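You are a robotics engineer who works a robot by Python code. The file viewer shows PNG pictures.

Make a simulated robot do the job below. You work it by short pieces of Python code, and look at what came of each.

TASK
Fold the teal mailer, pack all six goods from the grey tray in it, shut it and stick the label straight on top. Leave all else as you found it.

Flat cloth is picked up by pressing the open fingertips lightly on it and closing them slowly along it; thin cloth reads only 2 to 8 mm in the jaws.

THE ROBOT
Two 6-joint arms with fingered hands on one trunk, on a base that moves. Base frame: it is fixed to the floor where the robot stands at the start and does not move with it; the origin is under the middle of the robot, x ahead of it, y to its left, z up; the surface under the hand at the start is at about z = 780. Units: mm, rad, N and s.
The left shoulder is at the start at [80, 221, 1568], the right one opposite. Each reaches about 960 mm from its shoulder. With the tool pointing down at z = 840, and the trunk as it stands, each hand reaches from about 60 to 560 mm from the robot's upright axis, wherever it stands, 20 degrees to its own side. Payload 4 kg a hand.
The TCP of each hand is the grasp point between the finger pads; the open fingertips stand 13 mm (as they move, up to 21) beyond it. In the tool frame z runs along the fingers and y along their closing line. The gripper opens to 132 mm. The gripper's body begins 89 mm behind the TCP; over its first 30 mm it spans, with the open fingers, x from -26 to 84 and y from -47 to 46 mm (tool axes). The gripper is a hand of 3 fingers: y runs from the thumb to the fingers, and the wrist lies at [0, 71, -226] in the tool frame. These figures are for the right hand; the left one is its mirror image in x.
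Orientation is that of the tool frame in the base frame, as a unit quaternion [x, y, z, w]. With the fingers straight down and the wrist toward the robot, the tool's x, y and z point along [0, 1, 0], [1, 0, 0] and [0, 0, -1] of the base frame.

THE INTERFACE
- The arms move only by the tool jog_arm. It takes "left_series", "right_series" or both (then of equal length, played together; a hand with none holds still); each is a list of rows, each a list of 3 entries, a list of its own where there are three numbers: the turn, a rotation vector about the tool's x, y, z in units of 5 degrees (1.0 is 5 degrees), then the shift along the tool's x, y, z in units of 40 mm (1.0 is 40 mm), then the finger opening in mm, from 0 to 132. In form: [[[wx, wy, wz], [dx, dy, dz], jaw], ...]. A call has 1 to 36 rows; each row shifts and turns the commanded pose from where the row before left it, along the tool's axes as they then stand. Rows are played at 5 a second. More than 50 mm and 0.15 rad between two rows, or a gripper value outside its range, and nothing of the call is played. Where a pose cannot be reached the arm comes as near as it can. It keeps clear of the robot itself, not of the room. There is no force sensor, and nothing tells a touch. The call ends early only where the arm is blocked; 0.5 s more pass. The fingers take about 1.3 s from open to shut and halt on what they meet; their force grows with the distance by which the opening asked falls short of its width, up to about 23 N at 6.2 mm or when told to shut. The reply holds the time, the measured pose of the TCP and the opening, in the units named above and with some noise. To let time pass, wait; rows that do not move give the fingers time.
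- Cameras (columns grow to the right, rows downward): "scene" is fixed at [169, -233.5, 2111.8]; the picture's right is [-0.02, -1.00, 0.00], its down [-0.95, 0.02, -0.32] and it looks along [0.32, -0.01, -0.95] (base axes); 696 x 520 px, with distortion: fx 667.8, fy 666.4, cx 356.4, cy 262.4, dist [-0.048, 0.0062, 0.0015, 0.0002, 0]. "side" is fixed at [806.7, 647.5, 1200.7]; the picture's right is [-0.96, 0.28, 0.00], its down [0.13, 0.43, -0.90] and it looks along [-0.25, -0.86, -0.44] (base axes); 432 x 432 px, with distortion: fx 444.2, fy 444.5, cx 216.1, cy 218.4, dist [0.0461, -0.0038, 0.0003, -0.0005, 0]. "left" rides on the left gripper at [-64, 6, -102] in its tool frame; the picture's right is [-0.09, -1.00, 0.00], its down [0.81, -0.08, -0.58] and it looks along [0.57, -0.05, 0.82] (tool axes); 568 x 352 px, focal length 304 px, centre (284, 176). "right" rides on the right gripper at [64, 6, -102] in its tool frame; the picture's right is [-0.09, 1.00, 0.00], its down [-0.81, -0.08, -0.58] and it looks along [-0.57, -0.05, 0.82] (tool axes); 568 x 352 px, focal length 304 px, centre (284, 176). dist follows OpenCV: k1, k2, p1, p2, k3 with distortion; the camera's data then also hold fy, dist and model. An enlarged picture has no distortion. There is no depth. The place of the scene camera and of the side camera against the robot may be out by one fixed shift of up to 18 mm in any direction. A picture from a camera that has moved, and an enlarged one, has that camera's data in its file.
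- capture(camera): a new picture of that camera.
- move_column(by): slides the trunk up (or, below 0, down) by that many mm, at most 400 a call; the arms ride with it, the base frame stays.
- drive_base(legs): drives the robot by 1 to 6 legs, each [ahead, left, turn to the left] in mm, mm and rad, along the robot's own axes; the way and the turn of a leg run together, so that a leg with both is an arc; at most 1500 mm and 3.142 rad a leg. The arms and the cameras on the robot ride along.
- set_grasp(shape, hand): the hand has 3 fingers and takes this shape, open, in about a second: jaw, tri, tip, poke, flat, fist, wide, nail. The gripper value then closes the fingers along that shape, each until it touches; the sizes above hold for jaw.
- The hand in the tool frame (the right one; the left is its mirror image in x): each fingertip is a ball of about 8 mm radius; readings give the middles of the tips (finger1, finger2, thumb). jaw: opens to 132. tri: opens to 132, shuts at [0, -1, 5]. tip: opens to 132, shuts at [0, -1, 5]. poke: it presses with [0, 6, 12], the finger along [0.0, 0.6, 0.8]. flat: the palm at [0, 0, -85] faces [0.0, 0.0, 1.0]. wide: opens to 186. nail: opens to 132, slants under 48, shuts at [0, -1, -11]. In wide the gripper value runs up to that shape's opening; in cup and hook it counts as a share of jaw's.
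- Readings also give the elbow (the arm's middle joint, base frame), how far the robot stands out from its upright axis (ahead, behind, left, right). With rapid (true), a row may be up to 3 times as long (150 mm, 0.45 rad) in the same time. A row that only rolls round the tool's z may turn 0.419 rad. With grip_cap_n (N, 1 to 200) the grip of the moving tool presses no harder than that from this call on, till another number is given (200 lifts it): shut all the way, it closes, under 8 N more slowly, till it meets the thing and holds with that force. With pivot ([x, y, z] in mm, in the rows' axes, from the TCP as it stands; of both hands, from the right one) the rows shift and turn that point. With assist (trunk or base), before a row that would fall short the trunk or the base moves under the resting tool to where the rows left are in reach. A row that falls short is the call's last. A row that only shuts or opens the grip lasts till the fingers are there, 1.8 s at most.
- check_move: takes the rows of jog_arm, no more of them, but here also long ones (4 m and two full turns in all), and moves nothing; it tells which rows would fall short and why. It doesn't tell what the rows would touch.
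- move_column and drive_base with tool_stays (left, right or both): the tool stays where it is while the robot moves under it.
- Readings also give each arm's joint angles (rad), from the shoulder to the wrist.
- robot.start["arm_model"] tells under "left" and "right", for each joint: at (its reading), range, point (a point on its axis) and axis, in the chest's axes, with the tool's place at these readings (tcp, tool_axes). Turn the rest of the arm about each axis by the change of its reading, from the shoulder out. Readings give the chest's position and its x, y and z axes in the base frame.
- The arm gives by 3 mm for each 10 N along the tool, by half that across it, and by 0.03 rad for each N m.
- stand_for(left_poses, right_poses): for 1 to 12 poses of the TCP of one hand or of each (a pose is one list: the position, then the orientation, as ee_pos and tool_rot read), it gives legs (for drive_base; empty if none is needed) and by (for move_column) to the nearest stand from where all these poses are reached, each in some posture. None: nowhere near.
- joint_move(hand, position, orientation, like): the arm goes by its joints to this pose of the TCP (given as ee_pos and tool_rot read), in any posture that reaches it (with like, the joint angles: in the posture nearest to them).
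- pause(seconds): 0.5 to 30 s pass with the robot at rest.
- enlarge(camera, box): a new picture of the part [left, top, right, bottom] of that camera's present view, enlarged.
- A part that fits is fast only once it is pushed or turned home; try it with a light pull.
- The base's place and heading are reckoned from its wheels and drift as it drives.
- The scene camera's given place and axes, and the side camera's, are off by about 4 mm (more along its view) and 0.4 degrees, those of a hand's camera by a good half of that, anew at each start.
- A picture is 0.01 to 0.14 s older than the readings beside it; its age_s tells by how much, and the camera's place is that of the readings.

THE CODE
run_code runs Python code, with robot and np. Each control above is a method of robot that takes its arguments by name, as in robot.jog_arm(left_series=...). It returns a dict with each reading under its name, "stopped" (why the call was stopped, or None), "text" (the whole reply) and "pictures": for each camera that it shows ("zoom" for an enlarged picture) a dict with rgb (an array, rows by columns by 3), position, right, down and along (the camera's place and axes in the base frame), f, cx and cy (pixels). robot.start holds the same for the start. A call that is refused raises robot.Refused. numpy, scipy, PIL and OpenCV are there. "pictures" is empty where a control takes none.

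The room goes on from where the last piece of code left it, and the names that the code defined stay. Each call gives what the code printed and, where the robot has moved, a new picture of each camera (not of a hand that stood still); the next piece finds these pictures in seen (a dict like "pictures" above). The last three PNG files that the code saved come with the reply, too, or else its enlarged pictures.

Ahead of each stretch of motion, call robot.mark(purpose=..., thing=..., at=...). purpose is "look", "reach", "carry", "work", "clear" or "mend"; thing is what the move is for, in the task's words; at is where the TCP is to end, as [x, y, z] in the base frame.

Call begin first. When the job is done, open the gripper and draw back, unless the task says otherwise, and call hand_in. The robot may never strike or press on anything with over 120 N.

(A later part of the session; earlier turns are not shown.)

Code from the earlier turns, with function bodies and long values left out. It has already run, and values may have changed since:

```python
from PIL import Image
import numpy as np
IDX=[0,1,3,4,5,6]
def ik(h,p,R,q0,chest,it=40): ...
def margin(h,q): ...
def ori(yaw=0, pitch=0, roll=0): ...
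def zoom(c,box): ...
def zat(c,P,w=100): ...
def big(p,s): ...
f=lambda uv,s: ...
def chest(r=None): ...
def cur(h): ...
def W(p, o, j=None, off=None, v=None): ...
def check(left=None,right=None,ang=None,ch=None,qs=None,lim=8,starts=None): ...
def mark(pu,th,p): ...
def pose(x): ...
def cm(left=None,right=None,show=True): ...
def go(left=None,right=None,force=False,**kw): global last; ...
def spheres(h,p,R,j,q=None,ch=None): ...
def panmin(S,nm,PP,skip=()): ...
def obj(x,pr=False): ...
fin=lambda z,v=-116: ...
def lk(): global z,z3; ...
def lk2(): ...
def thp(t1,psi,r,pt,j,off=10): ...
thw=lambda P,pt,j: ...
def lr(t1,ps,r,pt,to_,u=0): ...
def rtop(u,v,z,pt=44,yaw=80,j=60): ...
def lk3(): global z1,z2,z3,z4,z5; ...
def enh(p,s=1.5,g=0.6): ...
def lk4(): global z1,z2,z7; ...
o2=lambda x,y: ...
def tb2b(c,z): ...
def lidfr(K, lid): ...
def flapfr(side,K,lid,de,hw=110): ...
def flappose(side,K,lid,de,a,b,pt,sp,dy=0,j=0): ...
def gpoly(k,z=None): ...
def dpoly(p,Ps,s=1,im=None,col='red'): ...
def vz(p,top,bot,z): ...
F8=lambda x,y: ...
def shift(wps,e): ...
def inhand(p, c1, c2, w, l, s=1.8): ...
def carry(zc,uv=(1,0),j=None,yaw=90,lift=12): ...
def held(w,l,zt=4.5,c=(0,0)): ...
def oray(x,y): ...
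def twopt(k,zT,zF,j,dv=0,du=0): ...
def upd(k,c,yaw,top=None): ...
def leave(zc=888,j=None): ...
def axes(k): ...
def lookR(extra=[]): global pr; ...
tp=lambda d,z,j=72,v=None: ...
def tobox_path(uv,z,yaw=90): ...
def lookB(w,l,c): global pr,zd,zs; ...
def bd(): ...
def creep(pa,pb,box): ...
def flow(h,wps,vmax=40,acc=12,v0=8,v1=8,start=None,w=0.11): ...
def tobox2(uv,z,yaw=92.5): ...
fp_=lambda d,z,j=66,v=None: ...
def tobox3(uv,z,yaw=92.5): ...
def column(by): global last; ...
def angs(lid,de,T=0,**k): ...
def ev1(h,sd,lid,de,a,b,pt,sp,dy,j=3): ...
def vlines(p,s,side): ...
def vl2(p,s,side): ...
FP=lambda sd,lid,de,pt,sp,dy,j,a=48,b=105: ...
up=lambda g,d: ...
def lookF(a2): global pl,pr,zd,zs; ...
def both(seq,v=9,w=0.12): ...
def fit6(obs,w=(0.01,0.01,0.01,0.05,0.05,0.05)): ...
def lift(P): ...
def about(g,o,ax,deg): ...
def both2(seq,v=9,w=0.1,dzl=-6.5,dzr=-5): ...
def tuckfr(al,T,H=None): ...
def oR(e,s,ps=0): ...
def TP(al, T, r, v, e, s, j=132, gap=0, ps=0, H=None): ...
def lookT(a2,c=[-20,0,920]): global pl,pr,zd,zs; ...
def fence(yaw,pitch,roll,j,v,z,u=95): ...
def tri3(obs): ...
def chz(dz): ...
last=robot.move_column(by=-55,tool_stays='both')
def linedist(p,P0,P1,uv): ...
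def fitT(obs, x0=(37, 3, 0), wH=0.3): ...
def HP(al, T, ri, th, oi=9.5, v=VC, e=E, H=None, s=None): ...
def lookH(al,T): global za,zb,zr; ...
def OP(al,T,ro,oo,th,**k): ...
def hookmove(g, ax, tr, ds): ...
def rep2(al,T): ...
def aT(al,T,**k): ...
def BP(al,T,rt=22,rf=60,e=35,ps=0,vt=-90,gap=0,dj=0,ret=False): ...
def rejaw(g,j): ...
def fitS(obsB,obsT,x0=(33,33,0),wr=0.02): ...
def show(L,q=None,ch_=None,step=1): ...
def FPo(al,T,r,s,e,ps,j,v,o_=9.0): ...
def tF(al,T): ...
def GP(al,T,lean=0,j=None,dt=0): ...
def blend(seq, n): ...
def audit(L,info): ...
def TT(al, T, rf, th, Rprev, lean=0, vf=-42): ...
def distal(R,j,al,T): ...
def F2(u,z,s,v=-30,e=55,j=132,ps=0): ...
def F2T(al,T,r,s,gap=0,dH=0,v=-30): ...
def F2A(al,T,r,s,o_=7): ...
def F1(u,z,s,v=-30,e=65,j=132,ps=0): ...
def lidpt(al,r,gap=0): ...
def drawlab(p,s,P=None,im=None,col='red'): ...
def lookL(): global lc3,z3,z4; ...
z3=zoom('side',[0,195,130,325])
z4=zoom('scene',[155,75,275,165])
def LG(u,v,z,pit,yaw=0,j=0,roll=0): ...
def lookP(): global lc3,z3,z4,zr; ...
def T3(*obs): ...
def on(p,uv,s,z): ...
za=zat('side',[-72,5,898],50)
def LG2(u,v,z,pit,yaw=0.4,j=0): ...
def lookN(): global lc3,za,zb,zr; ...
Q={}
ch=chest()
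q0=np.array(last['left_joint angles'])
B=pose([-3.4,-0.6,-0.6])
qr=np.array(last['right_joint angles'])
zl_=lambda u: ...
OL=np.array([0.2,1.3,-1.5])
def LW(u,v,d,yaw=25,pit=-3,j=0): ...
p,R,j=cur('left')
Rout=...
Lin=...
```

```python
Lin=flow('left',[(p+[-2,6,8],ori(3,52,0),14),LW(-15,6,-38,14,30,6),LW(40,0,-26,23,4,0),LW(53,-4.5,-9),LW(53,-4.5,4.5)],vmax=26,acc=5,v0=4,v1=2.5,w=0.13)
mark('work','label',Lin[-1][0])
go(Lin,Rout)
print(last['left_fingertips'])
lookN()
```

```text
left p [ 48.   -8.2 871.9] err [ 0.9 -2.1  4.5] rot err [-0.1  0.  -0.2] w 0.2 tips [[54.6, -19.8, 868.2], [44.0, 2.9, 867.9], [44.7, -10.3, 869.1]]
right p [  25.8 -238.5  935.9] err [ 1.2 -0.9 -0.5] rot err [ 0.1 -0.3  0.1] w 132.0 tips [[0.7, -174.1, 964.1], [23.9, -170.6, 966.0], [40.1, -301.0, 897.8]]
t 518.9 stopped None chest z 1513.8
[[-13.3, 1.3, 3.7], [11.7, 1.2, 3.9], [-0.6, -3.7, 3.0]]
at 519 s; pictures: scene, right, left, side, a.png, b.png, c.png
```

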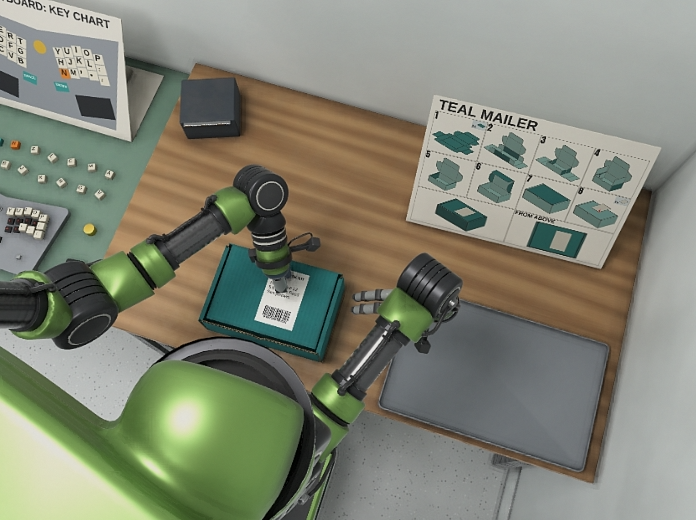

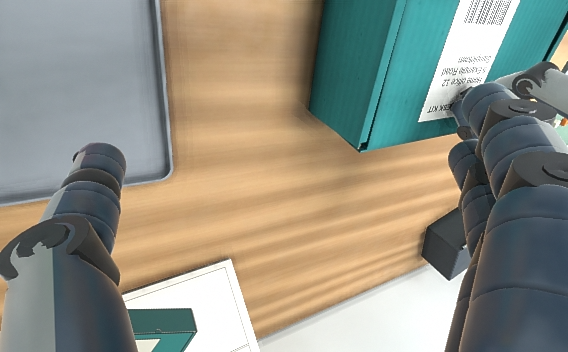

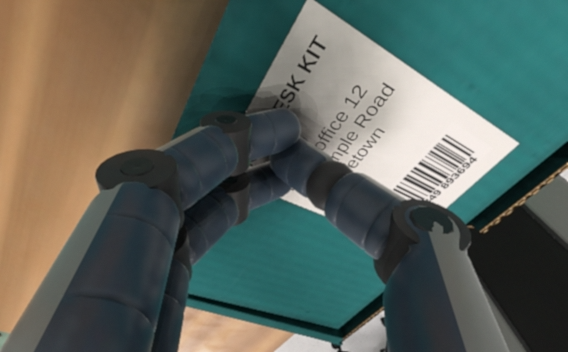

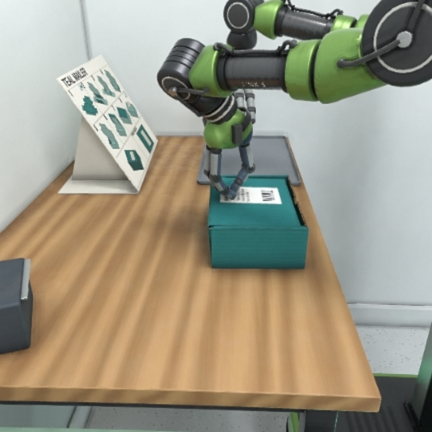

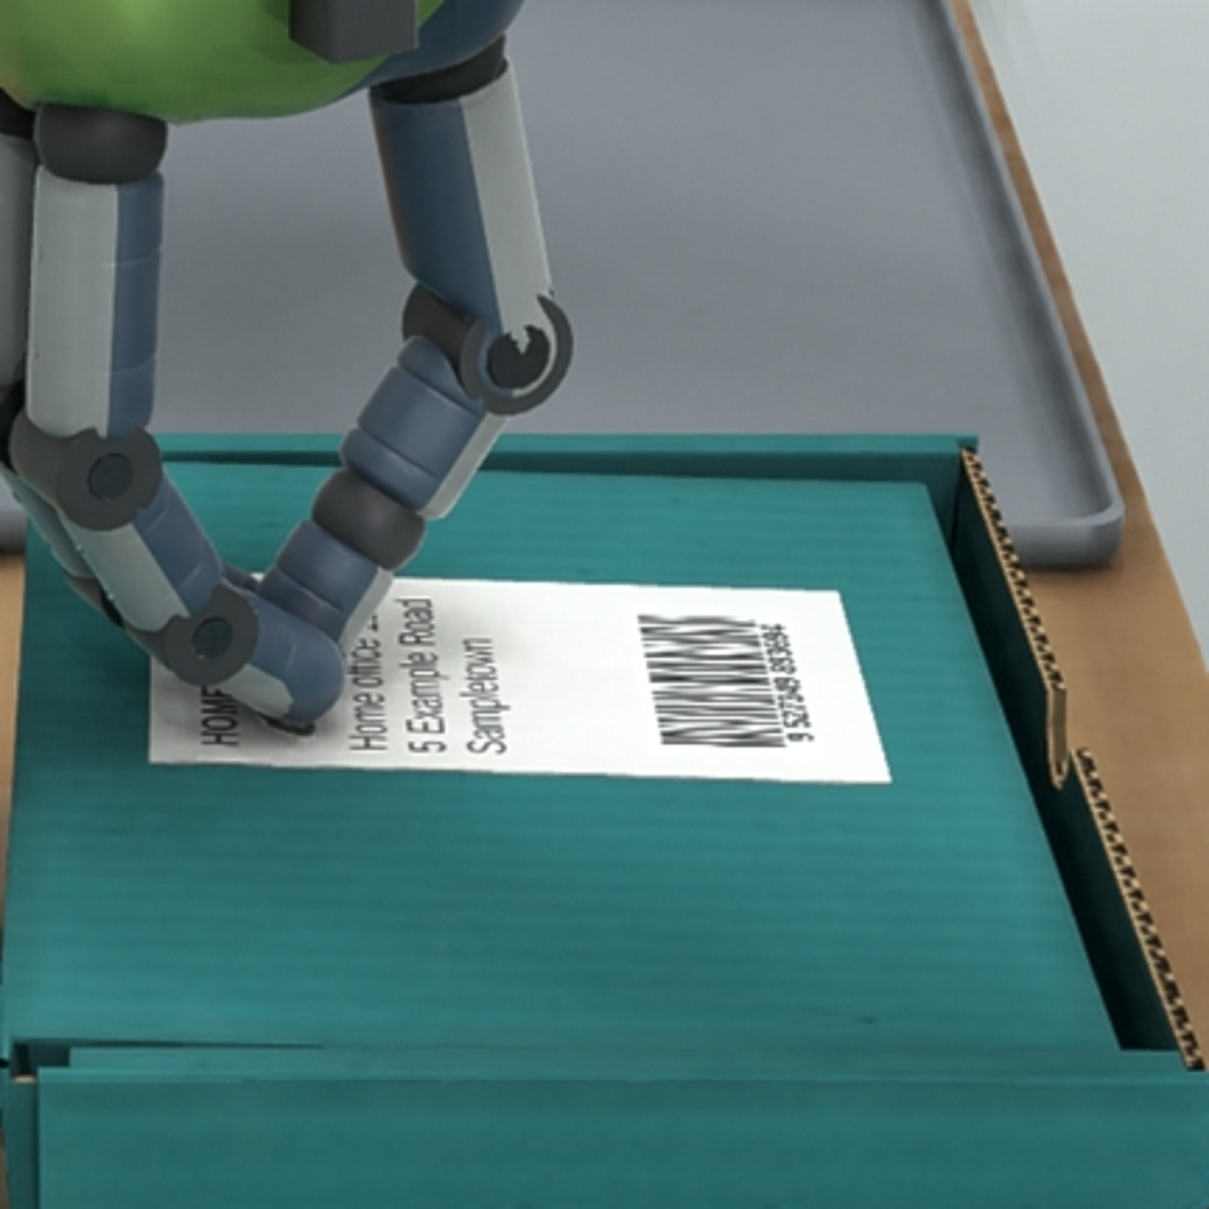

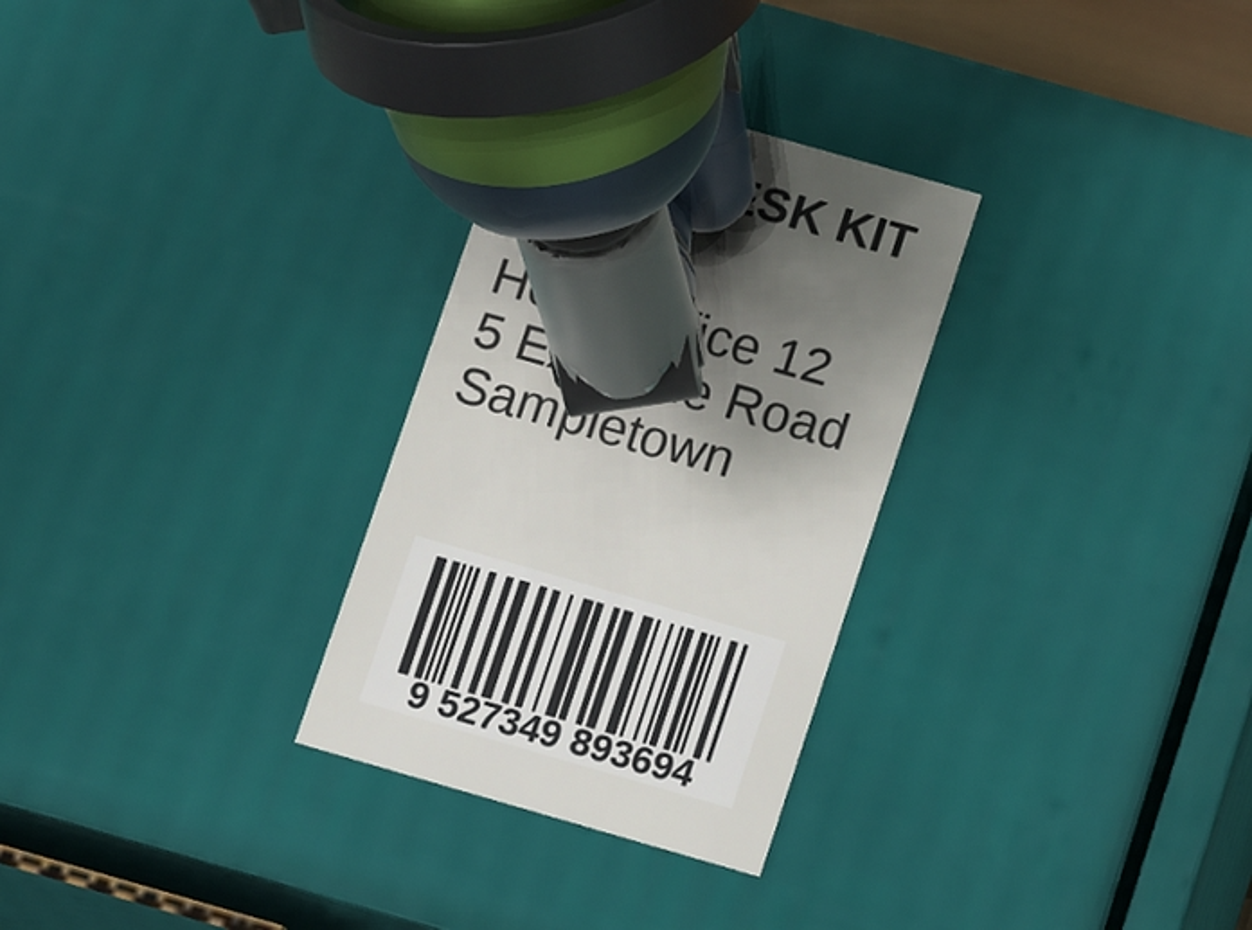

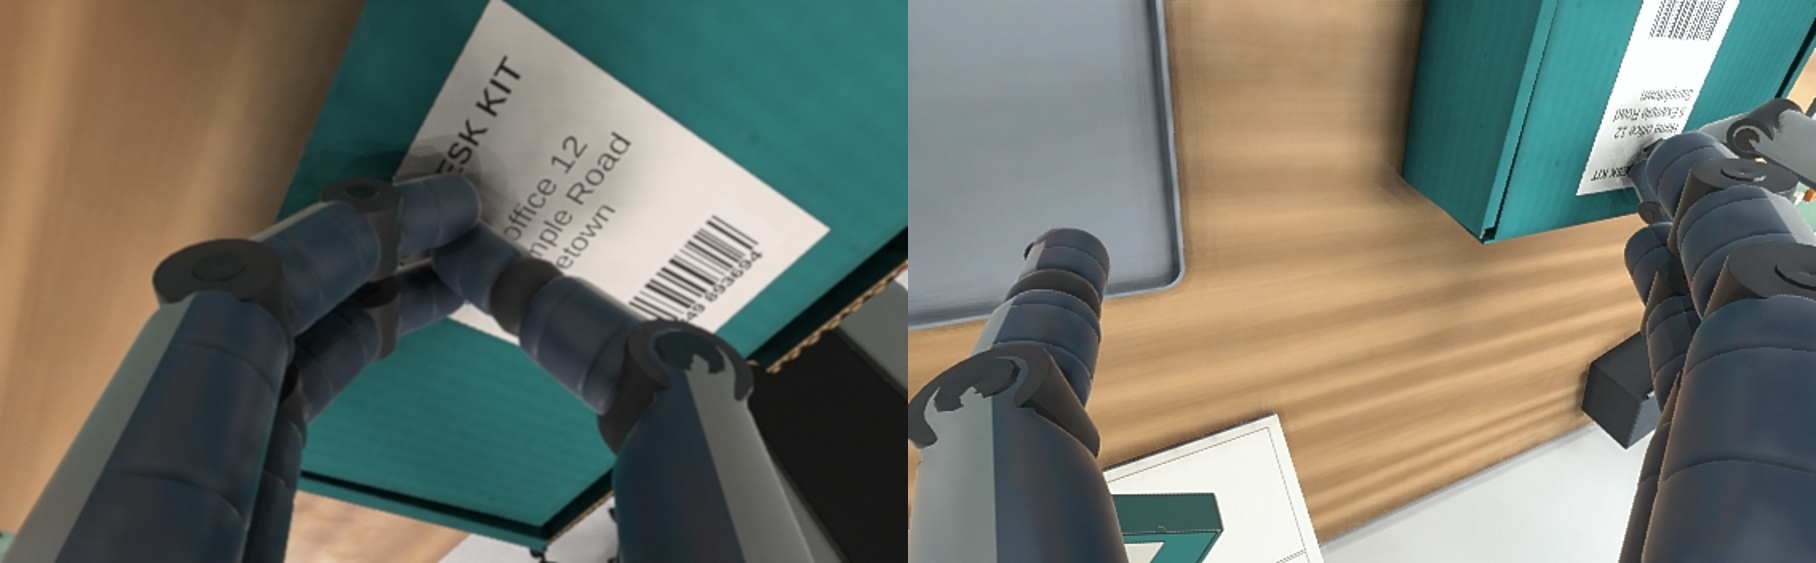

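```python
za0=za
def LW(u,v,d,yaw=25,pit=-3,j=0): return W(np.array([u,v,zl_(u)+8.7-d])+OL,ori(yaw,pit,0),j,[0,1.2,4.7])
S1=flow('left',[LW(38,-4.8,4.5),LW(22,-4,4.5)],vmax=9,acc=2,v0=3,v1=8)
mark('work','label',LW(-36,-4,4.5)[0])
go(S1,None)
lookN()
Image.blend(big(za,2.8),big(za0,2.8),.4).save('c.png')
```

```text
left p [ 21.4  -4.8 872.8] err [ 0.  -1.7  6.5] rot err [-0.2 -0.1 -0.3] w 0.2 tips [[29.1, -14.4, 869.4], [17.4, 6.2, 868.8], [18.3, -7.1, 871.1]]
right p [  25.8 -238.7  935.8] err [ 1.2 -1.1 -0.6] rot err [ 0.1 -0.3  0.1] w 132.0 tips [[0.7, -174.3, 964.0], [23.9, -170.8, 965.9], [40.1, -301.2, 897.7]]
t 520.3 stopped None chest z 1513.8
at 520 s; pictures: scene, left, side, a.png, b.png, c.png
```

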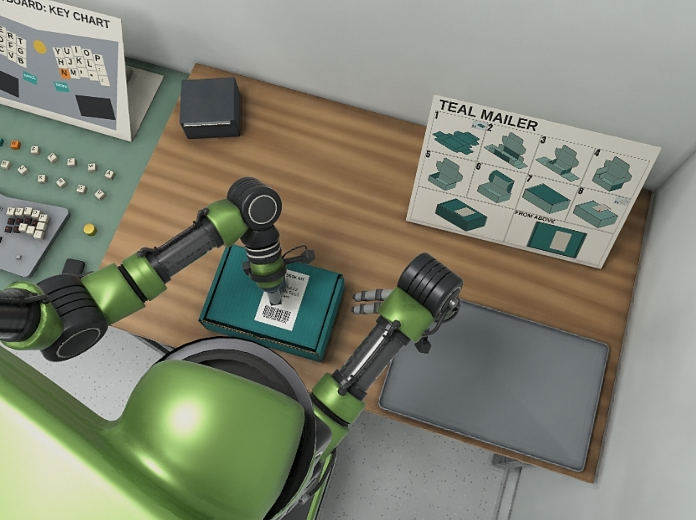

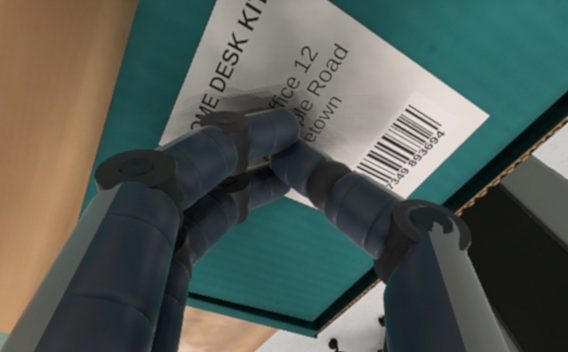

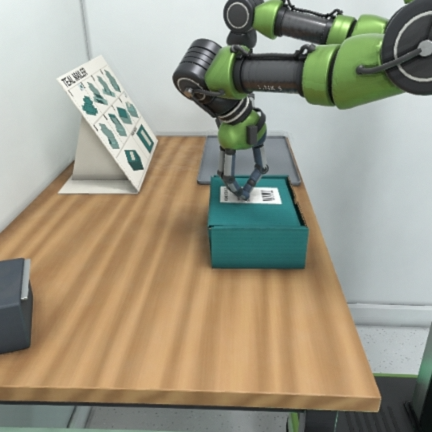

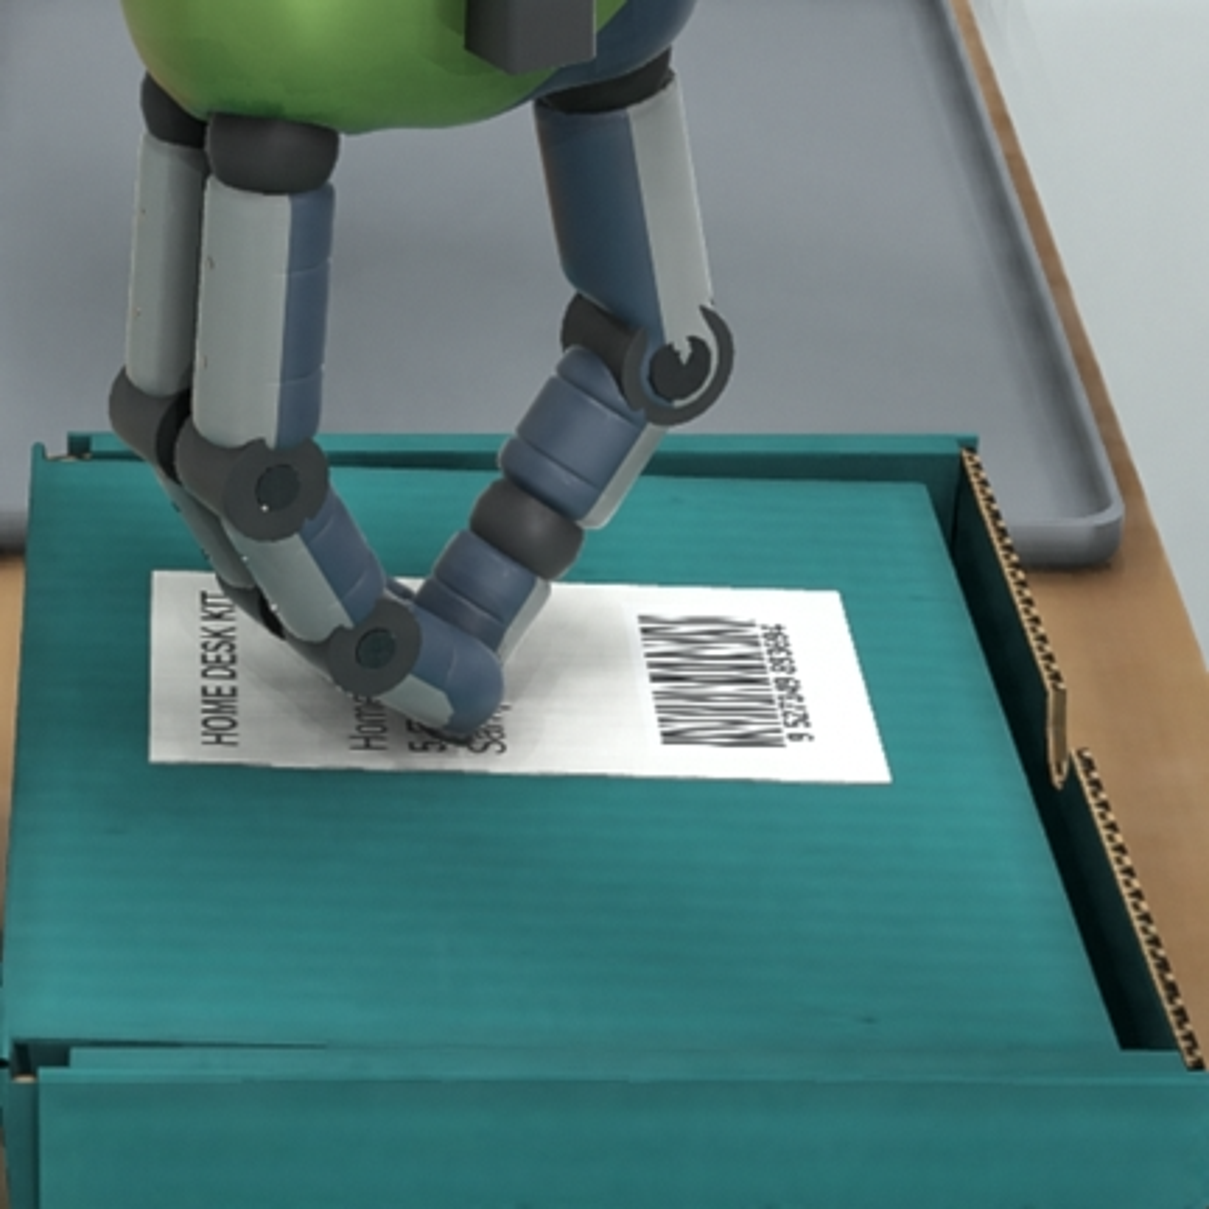

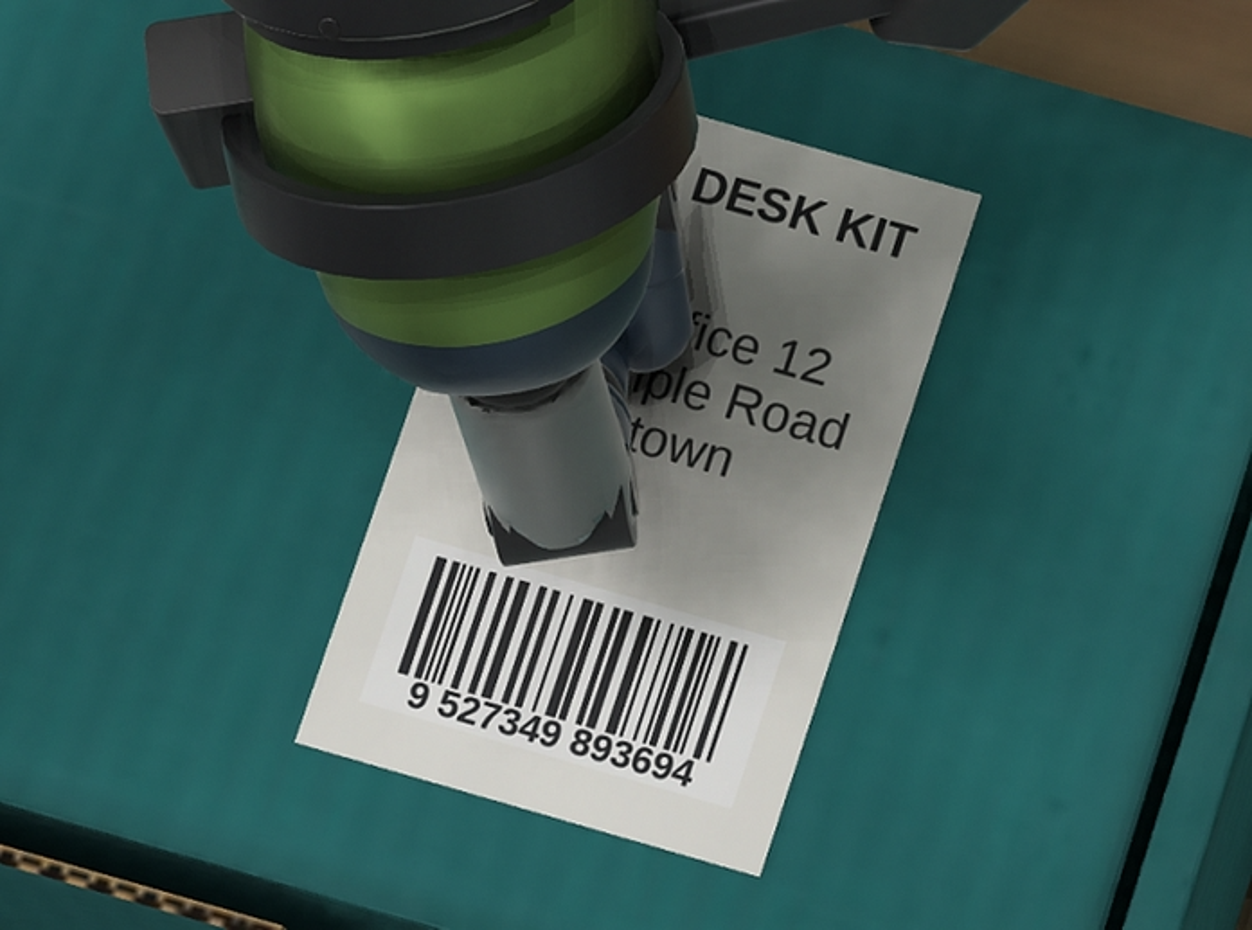

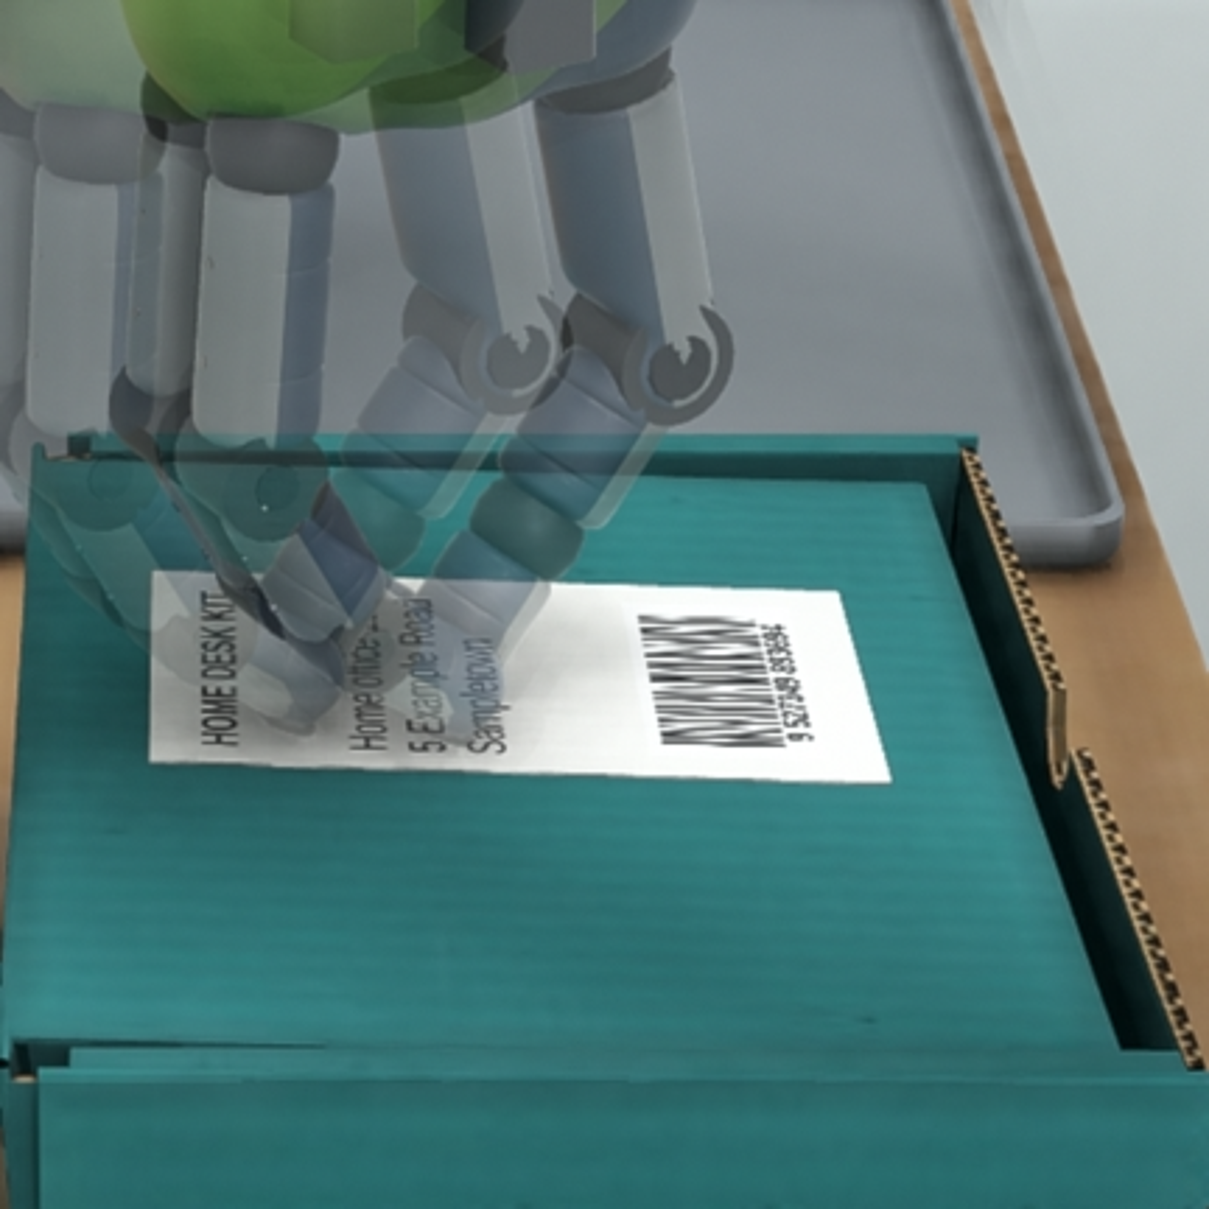

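```python
S2=flow('left',[LW(-10,-4,4),LW(-30,-4.5,4),LW(-35.5,-10,4),LW(-35.5,-30,4),LW(-30,-35.5,4),LW(0,-36,4),LW(52,-36,4)],vmax=9,acc=2,v0=6,v1=4)
S3=flow('left',[LW(53,-35,-14),LW(45,-10,-60,22,4,30),LW(5,150,-135,10,18,110)],vmax=38,acc=8,v0=5,v1=8,start=S2[-1])
print(len(S2),len(S3))
check(S2+S3,None,ang=aT(-1.8,85),lim=3)
if cm(S2+S3,None):
    mark('work','label',S2[-1][0])
    go(S2,None)
    zq=zat('side',[5,-20,865],110);big(zq,2.6).save('a.png');big(zat('scene',[5,-10,865],150),1.8).save('b.png')
```

```text
21 11
rows 32 margins {'left': (np.float64(0.0), 'j6', 25), 'right': (np.float64(0.42), 'j6', 31)} max dq {'left': np.float64(0.16), 'right': np.float64(0.01)}
   left/f1tip/lid (-5.4, 0); left/f1d/lid (0.4, 0); left/f2tip/lid (-5.1, 0); left/f2d/lid (0.7, 0); left/thtip/lid (-3.8, 0); hands ((48.8), 'cam', 'f2tip', 11); left/UNREACH (-110.0, 31)
check_move: left hand would fall short: row 26, 27, 28, 29, 30, 31 (row 26: joint 5 at its end (1 is at the shoulder); short by 18.0 mm and 0.035 rad; no clear posture reaches the last pose from here; it does with the base 200.0 mm ahead and 0.0 to the left; it does with the tool turned by [-0.192, -0.157, -0.052] rad about the base axes; with assist the robot looks for a place from which the rows are in reach)
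left fingertips at the last pose, as now bent (base frame): [[572.0, 66.0, 1004.0], [573.0, 90.0, 1004.0], [566.0, 78.0, 1004.0]]
at 520 s; pictures: scene, side
```

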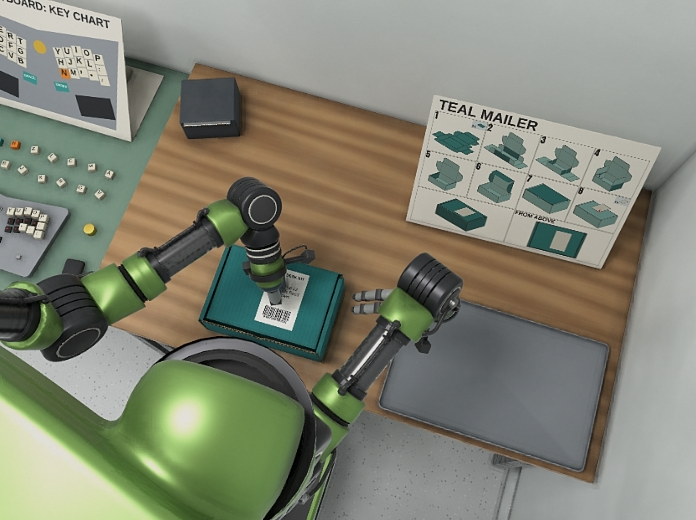

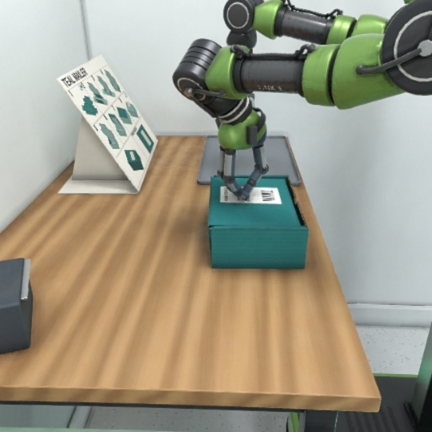

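```python
S3=flow('left',[LW(53,-35,-12,25,0),LW(50,-5,-50,26,16,25),LW(30,90,-90,28,38,70),LW(10,185,-110,28,52,110)],vmax=38,acc=8,v0=5,v1=8,start=S2[-1],w=0.12)
check(S2+S3,None,ang=aT(-1.8,85),lim=3)
if cm(S2+S3,None):
    mark('work','label',S2[-1][0])
    go(S2,None)
    zq=zat('side',[5,-20,865],110);big(zq,2.6).save('a.png');big(zat('scene',[5,-10,865],150),1.8).save('b.png')
```

```text
rows 34 margins {'left': (np.float64(0.16), 'j6', 27), 'right': (np.float64(0.42), 'j6', 33)} max dq {'left': np.float64(0.12), 'right': np.float64(0.01)}
   left/f1tip/lid (-5.4, 0); left/f1d/lid (0.4, 0); left/f2tip/lid (-5.1, 0); left/f2d/lid (0.7, 0); left/thtip/lid (-3.8, 0); hands ((48.8), 'cam', 'f2tip', 11)
check_move: every row is in reach
left p [ 49.5 -38.4 872.5] err [-1.8 -3.2  4.9] rot err [-0.1  0.3 -0.4] w 0.2 tips [[56.4, -49.3, 868.5], [45.6, -27.3, 869.1], [46.4, -40.7, 870.8]]
right p [  25.8 -238.8  935.8] err [ 1.2 -1.2 -0.6] rot err [ 0.1 -0.3  0.1] w 132.0 tips [[0.7, -174.4, 964.0], [23.9, -170.9, 965.9], [40.1, -301.3, 897.7]]
t 524.9 stopped None chest z 1513.8
at 525 s; pictures: scene, left, side, a.png, b.png
```

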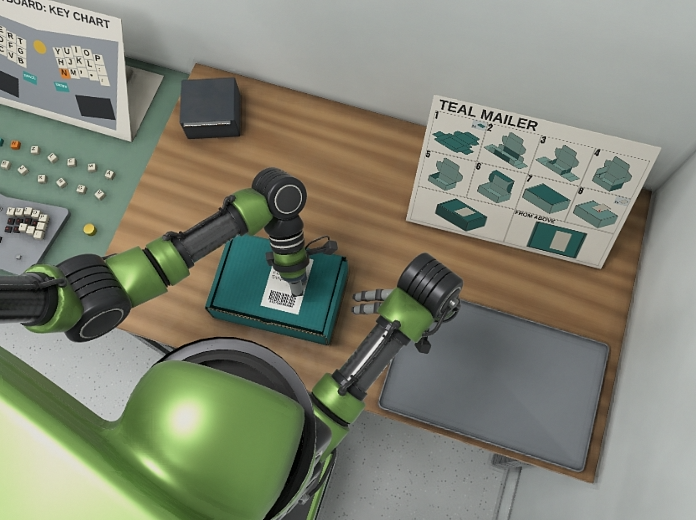

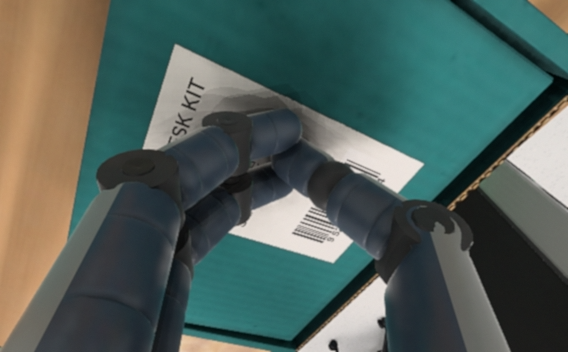

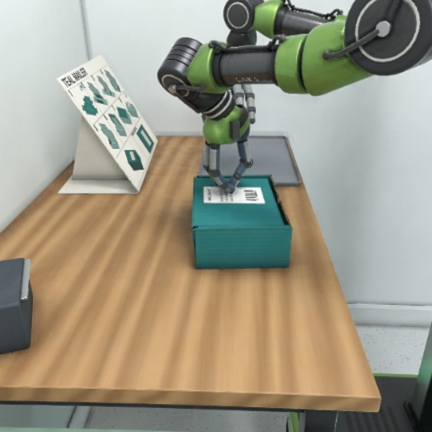

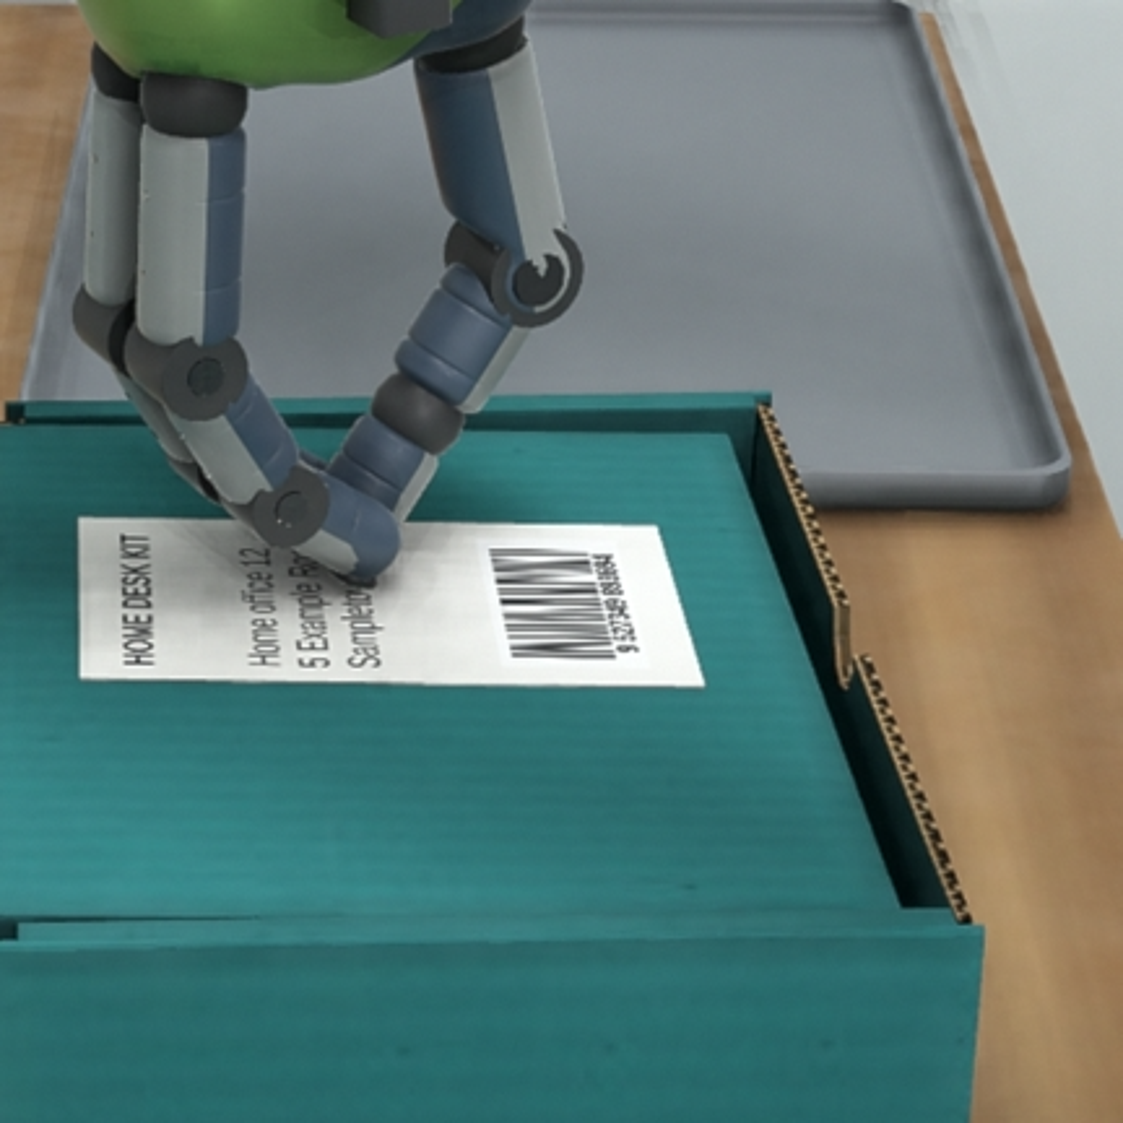

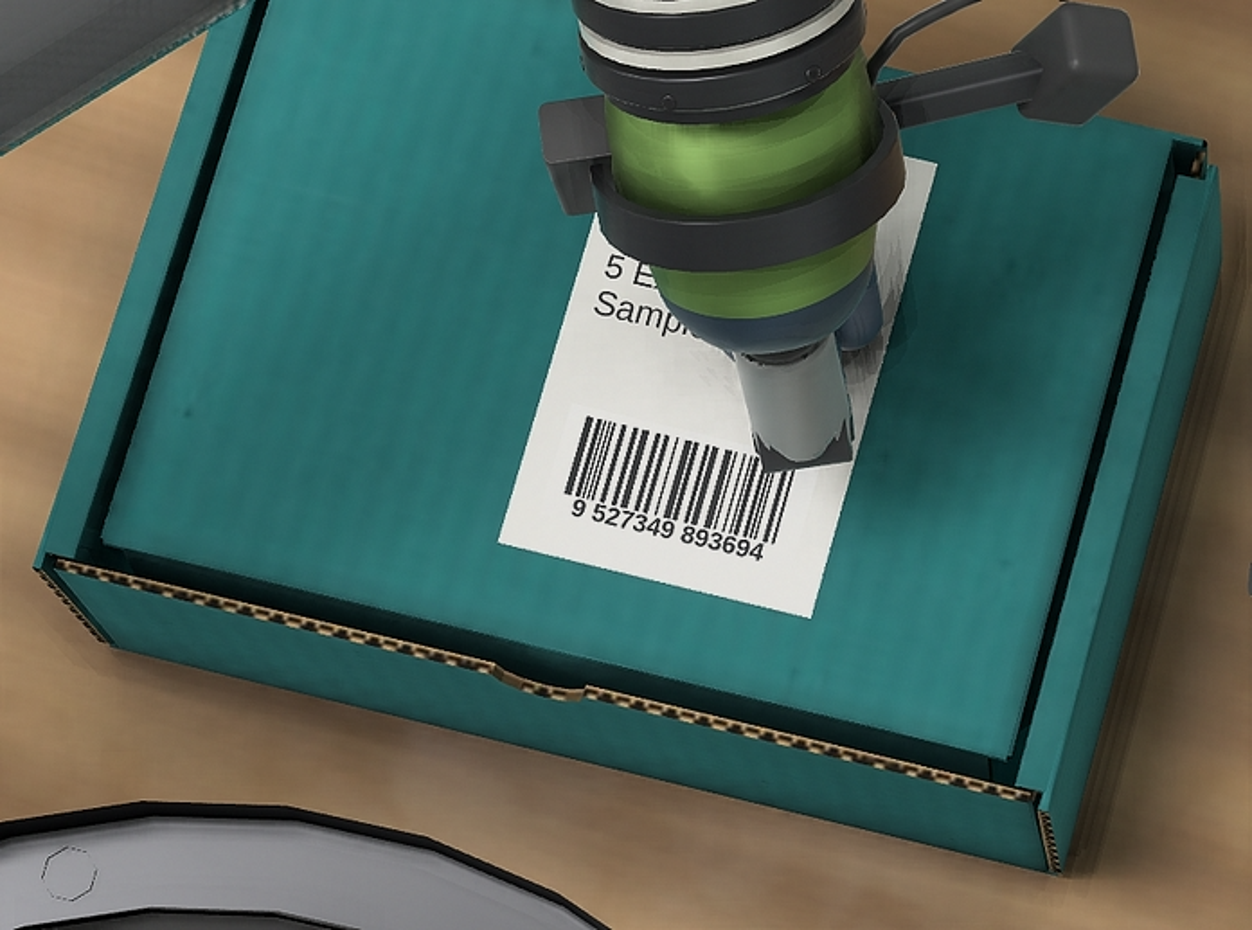

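```python
lookP()
za=zoom('left',[130,20,350,160]);big(za,2.6).save('c.png')
```

```text
at 525 s; pictures: a.png, b.png, c.png
```

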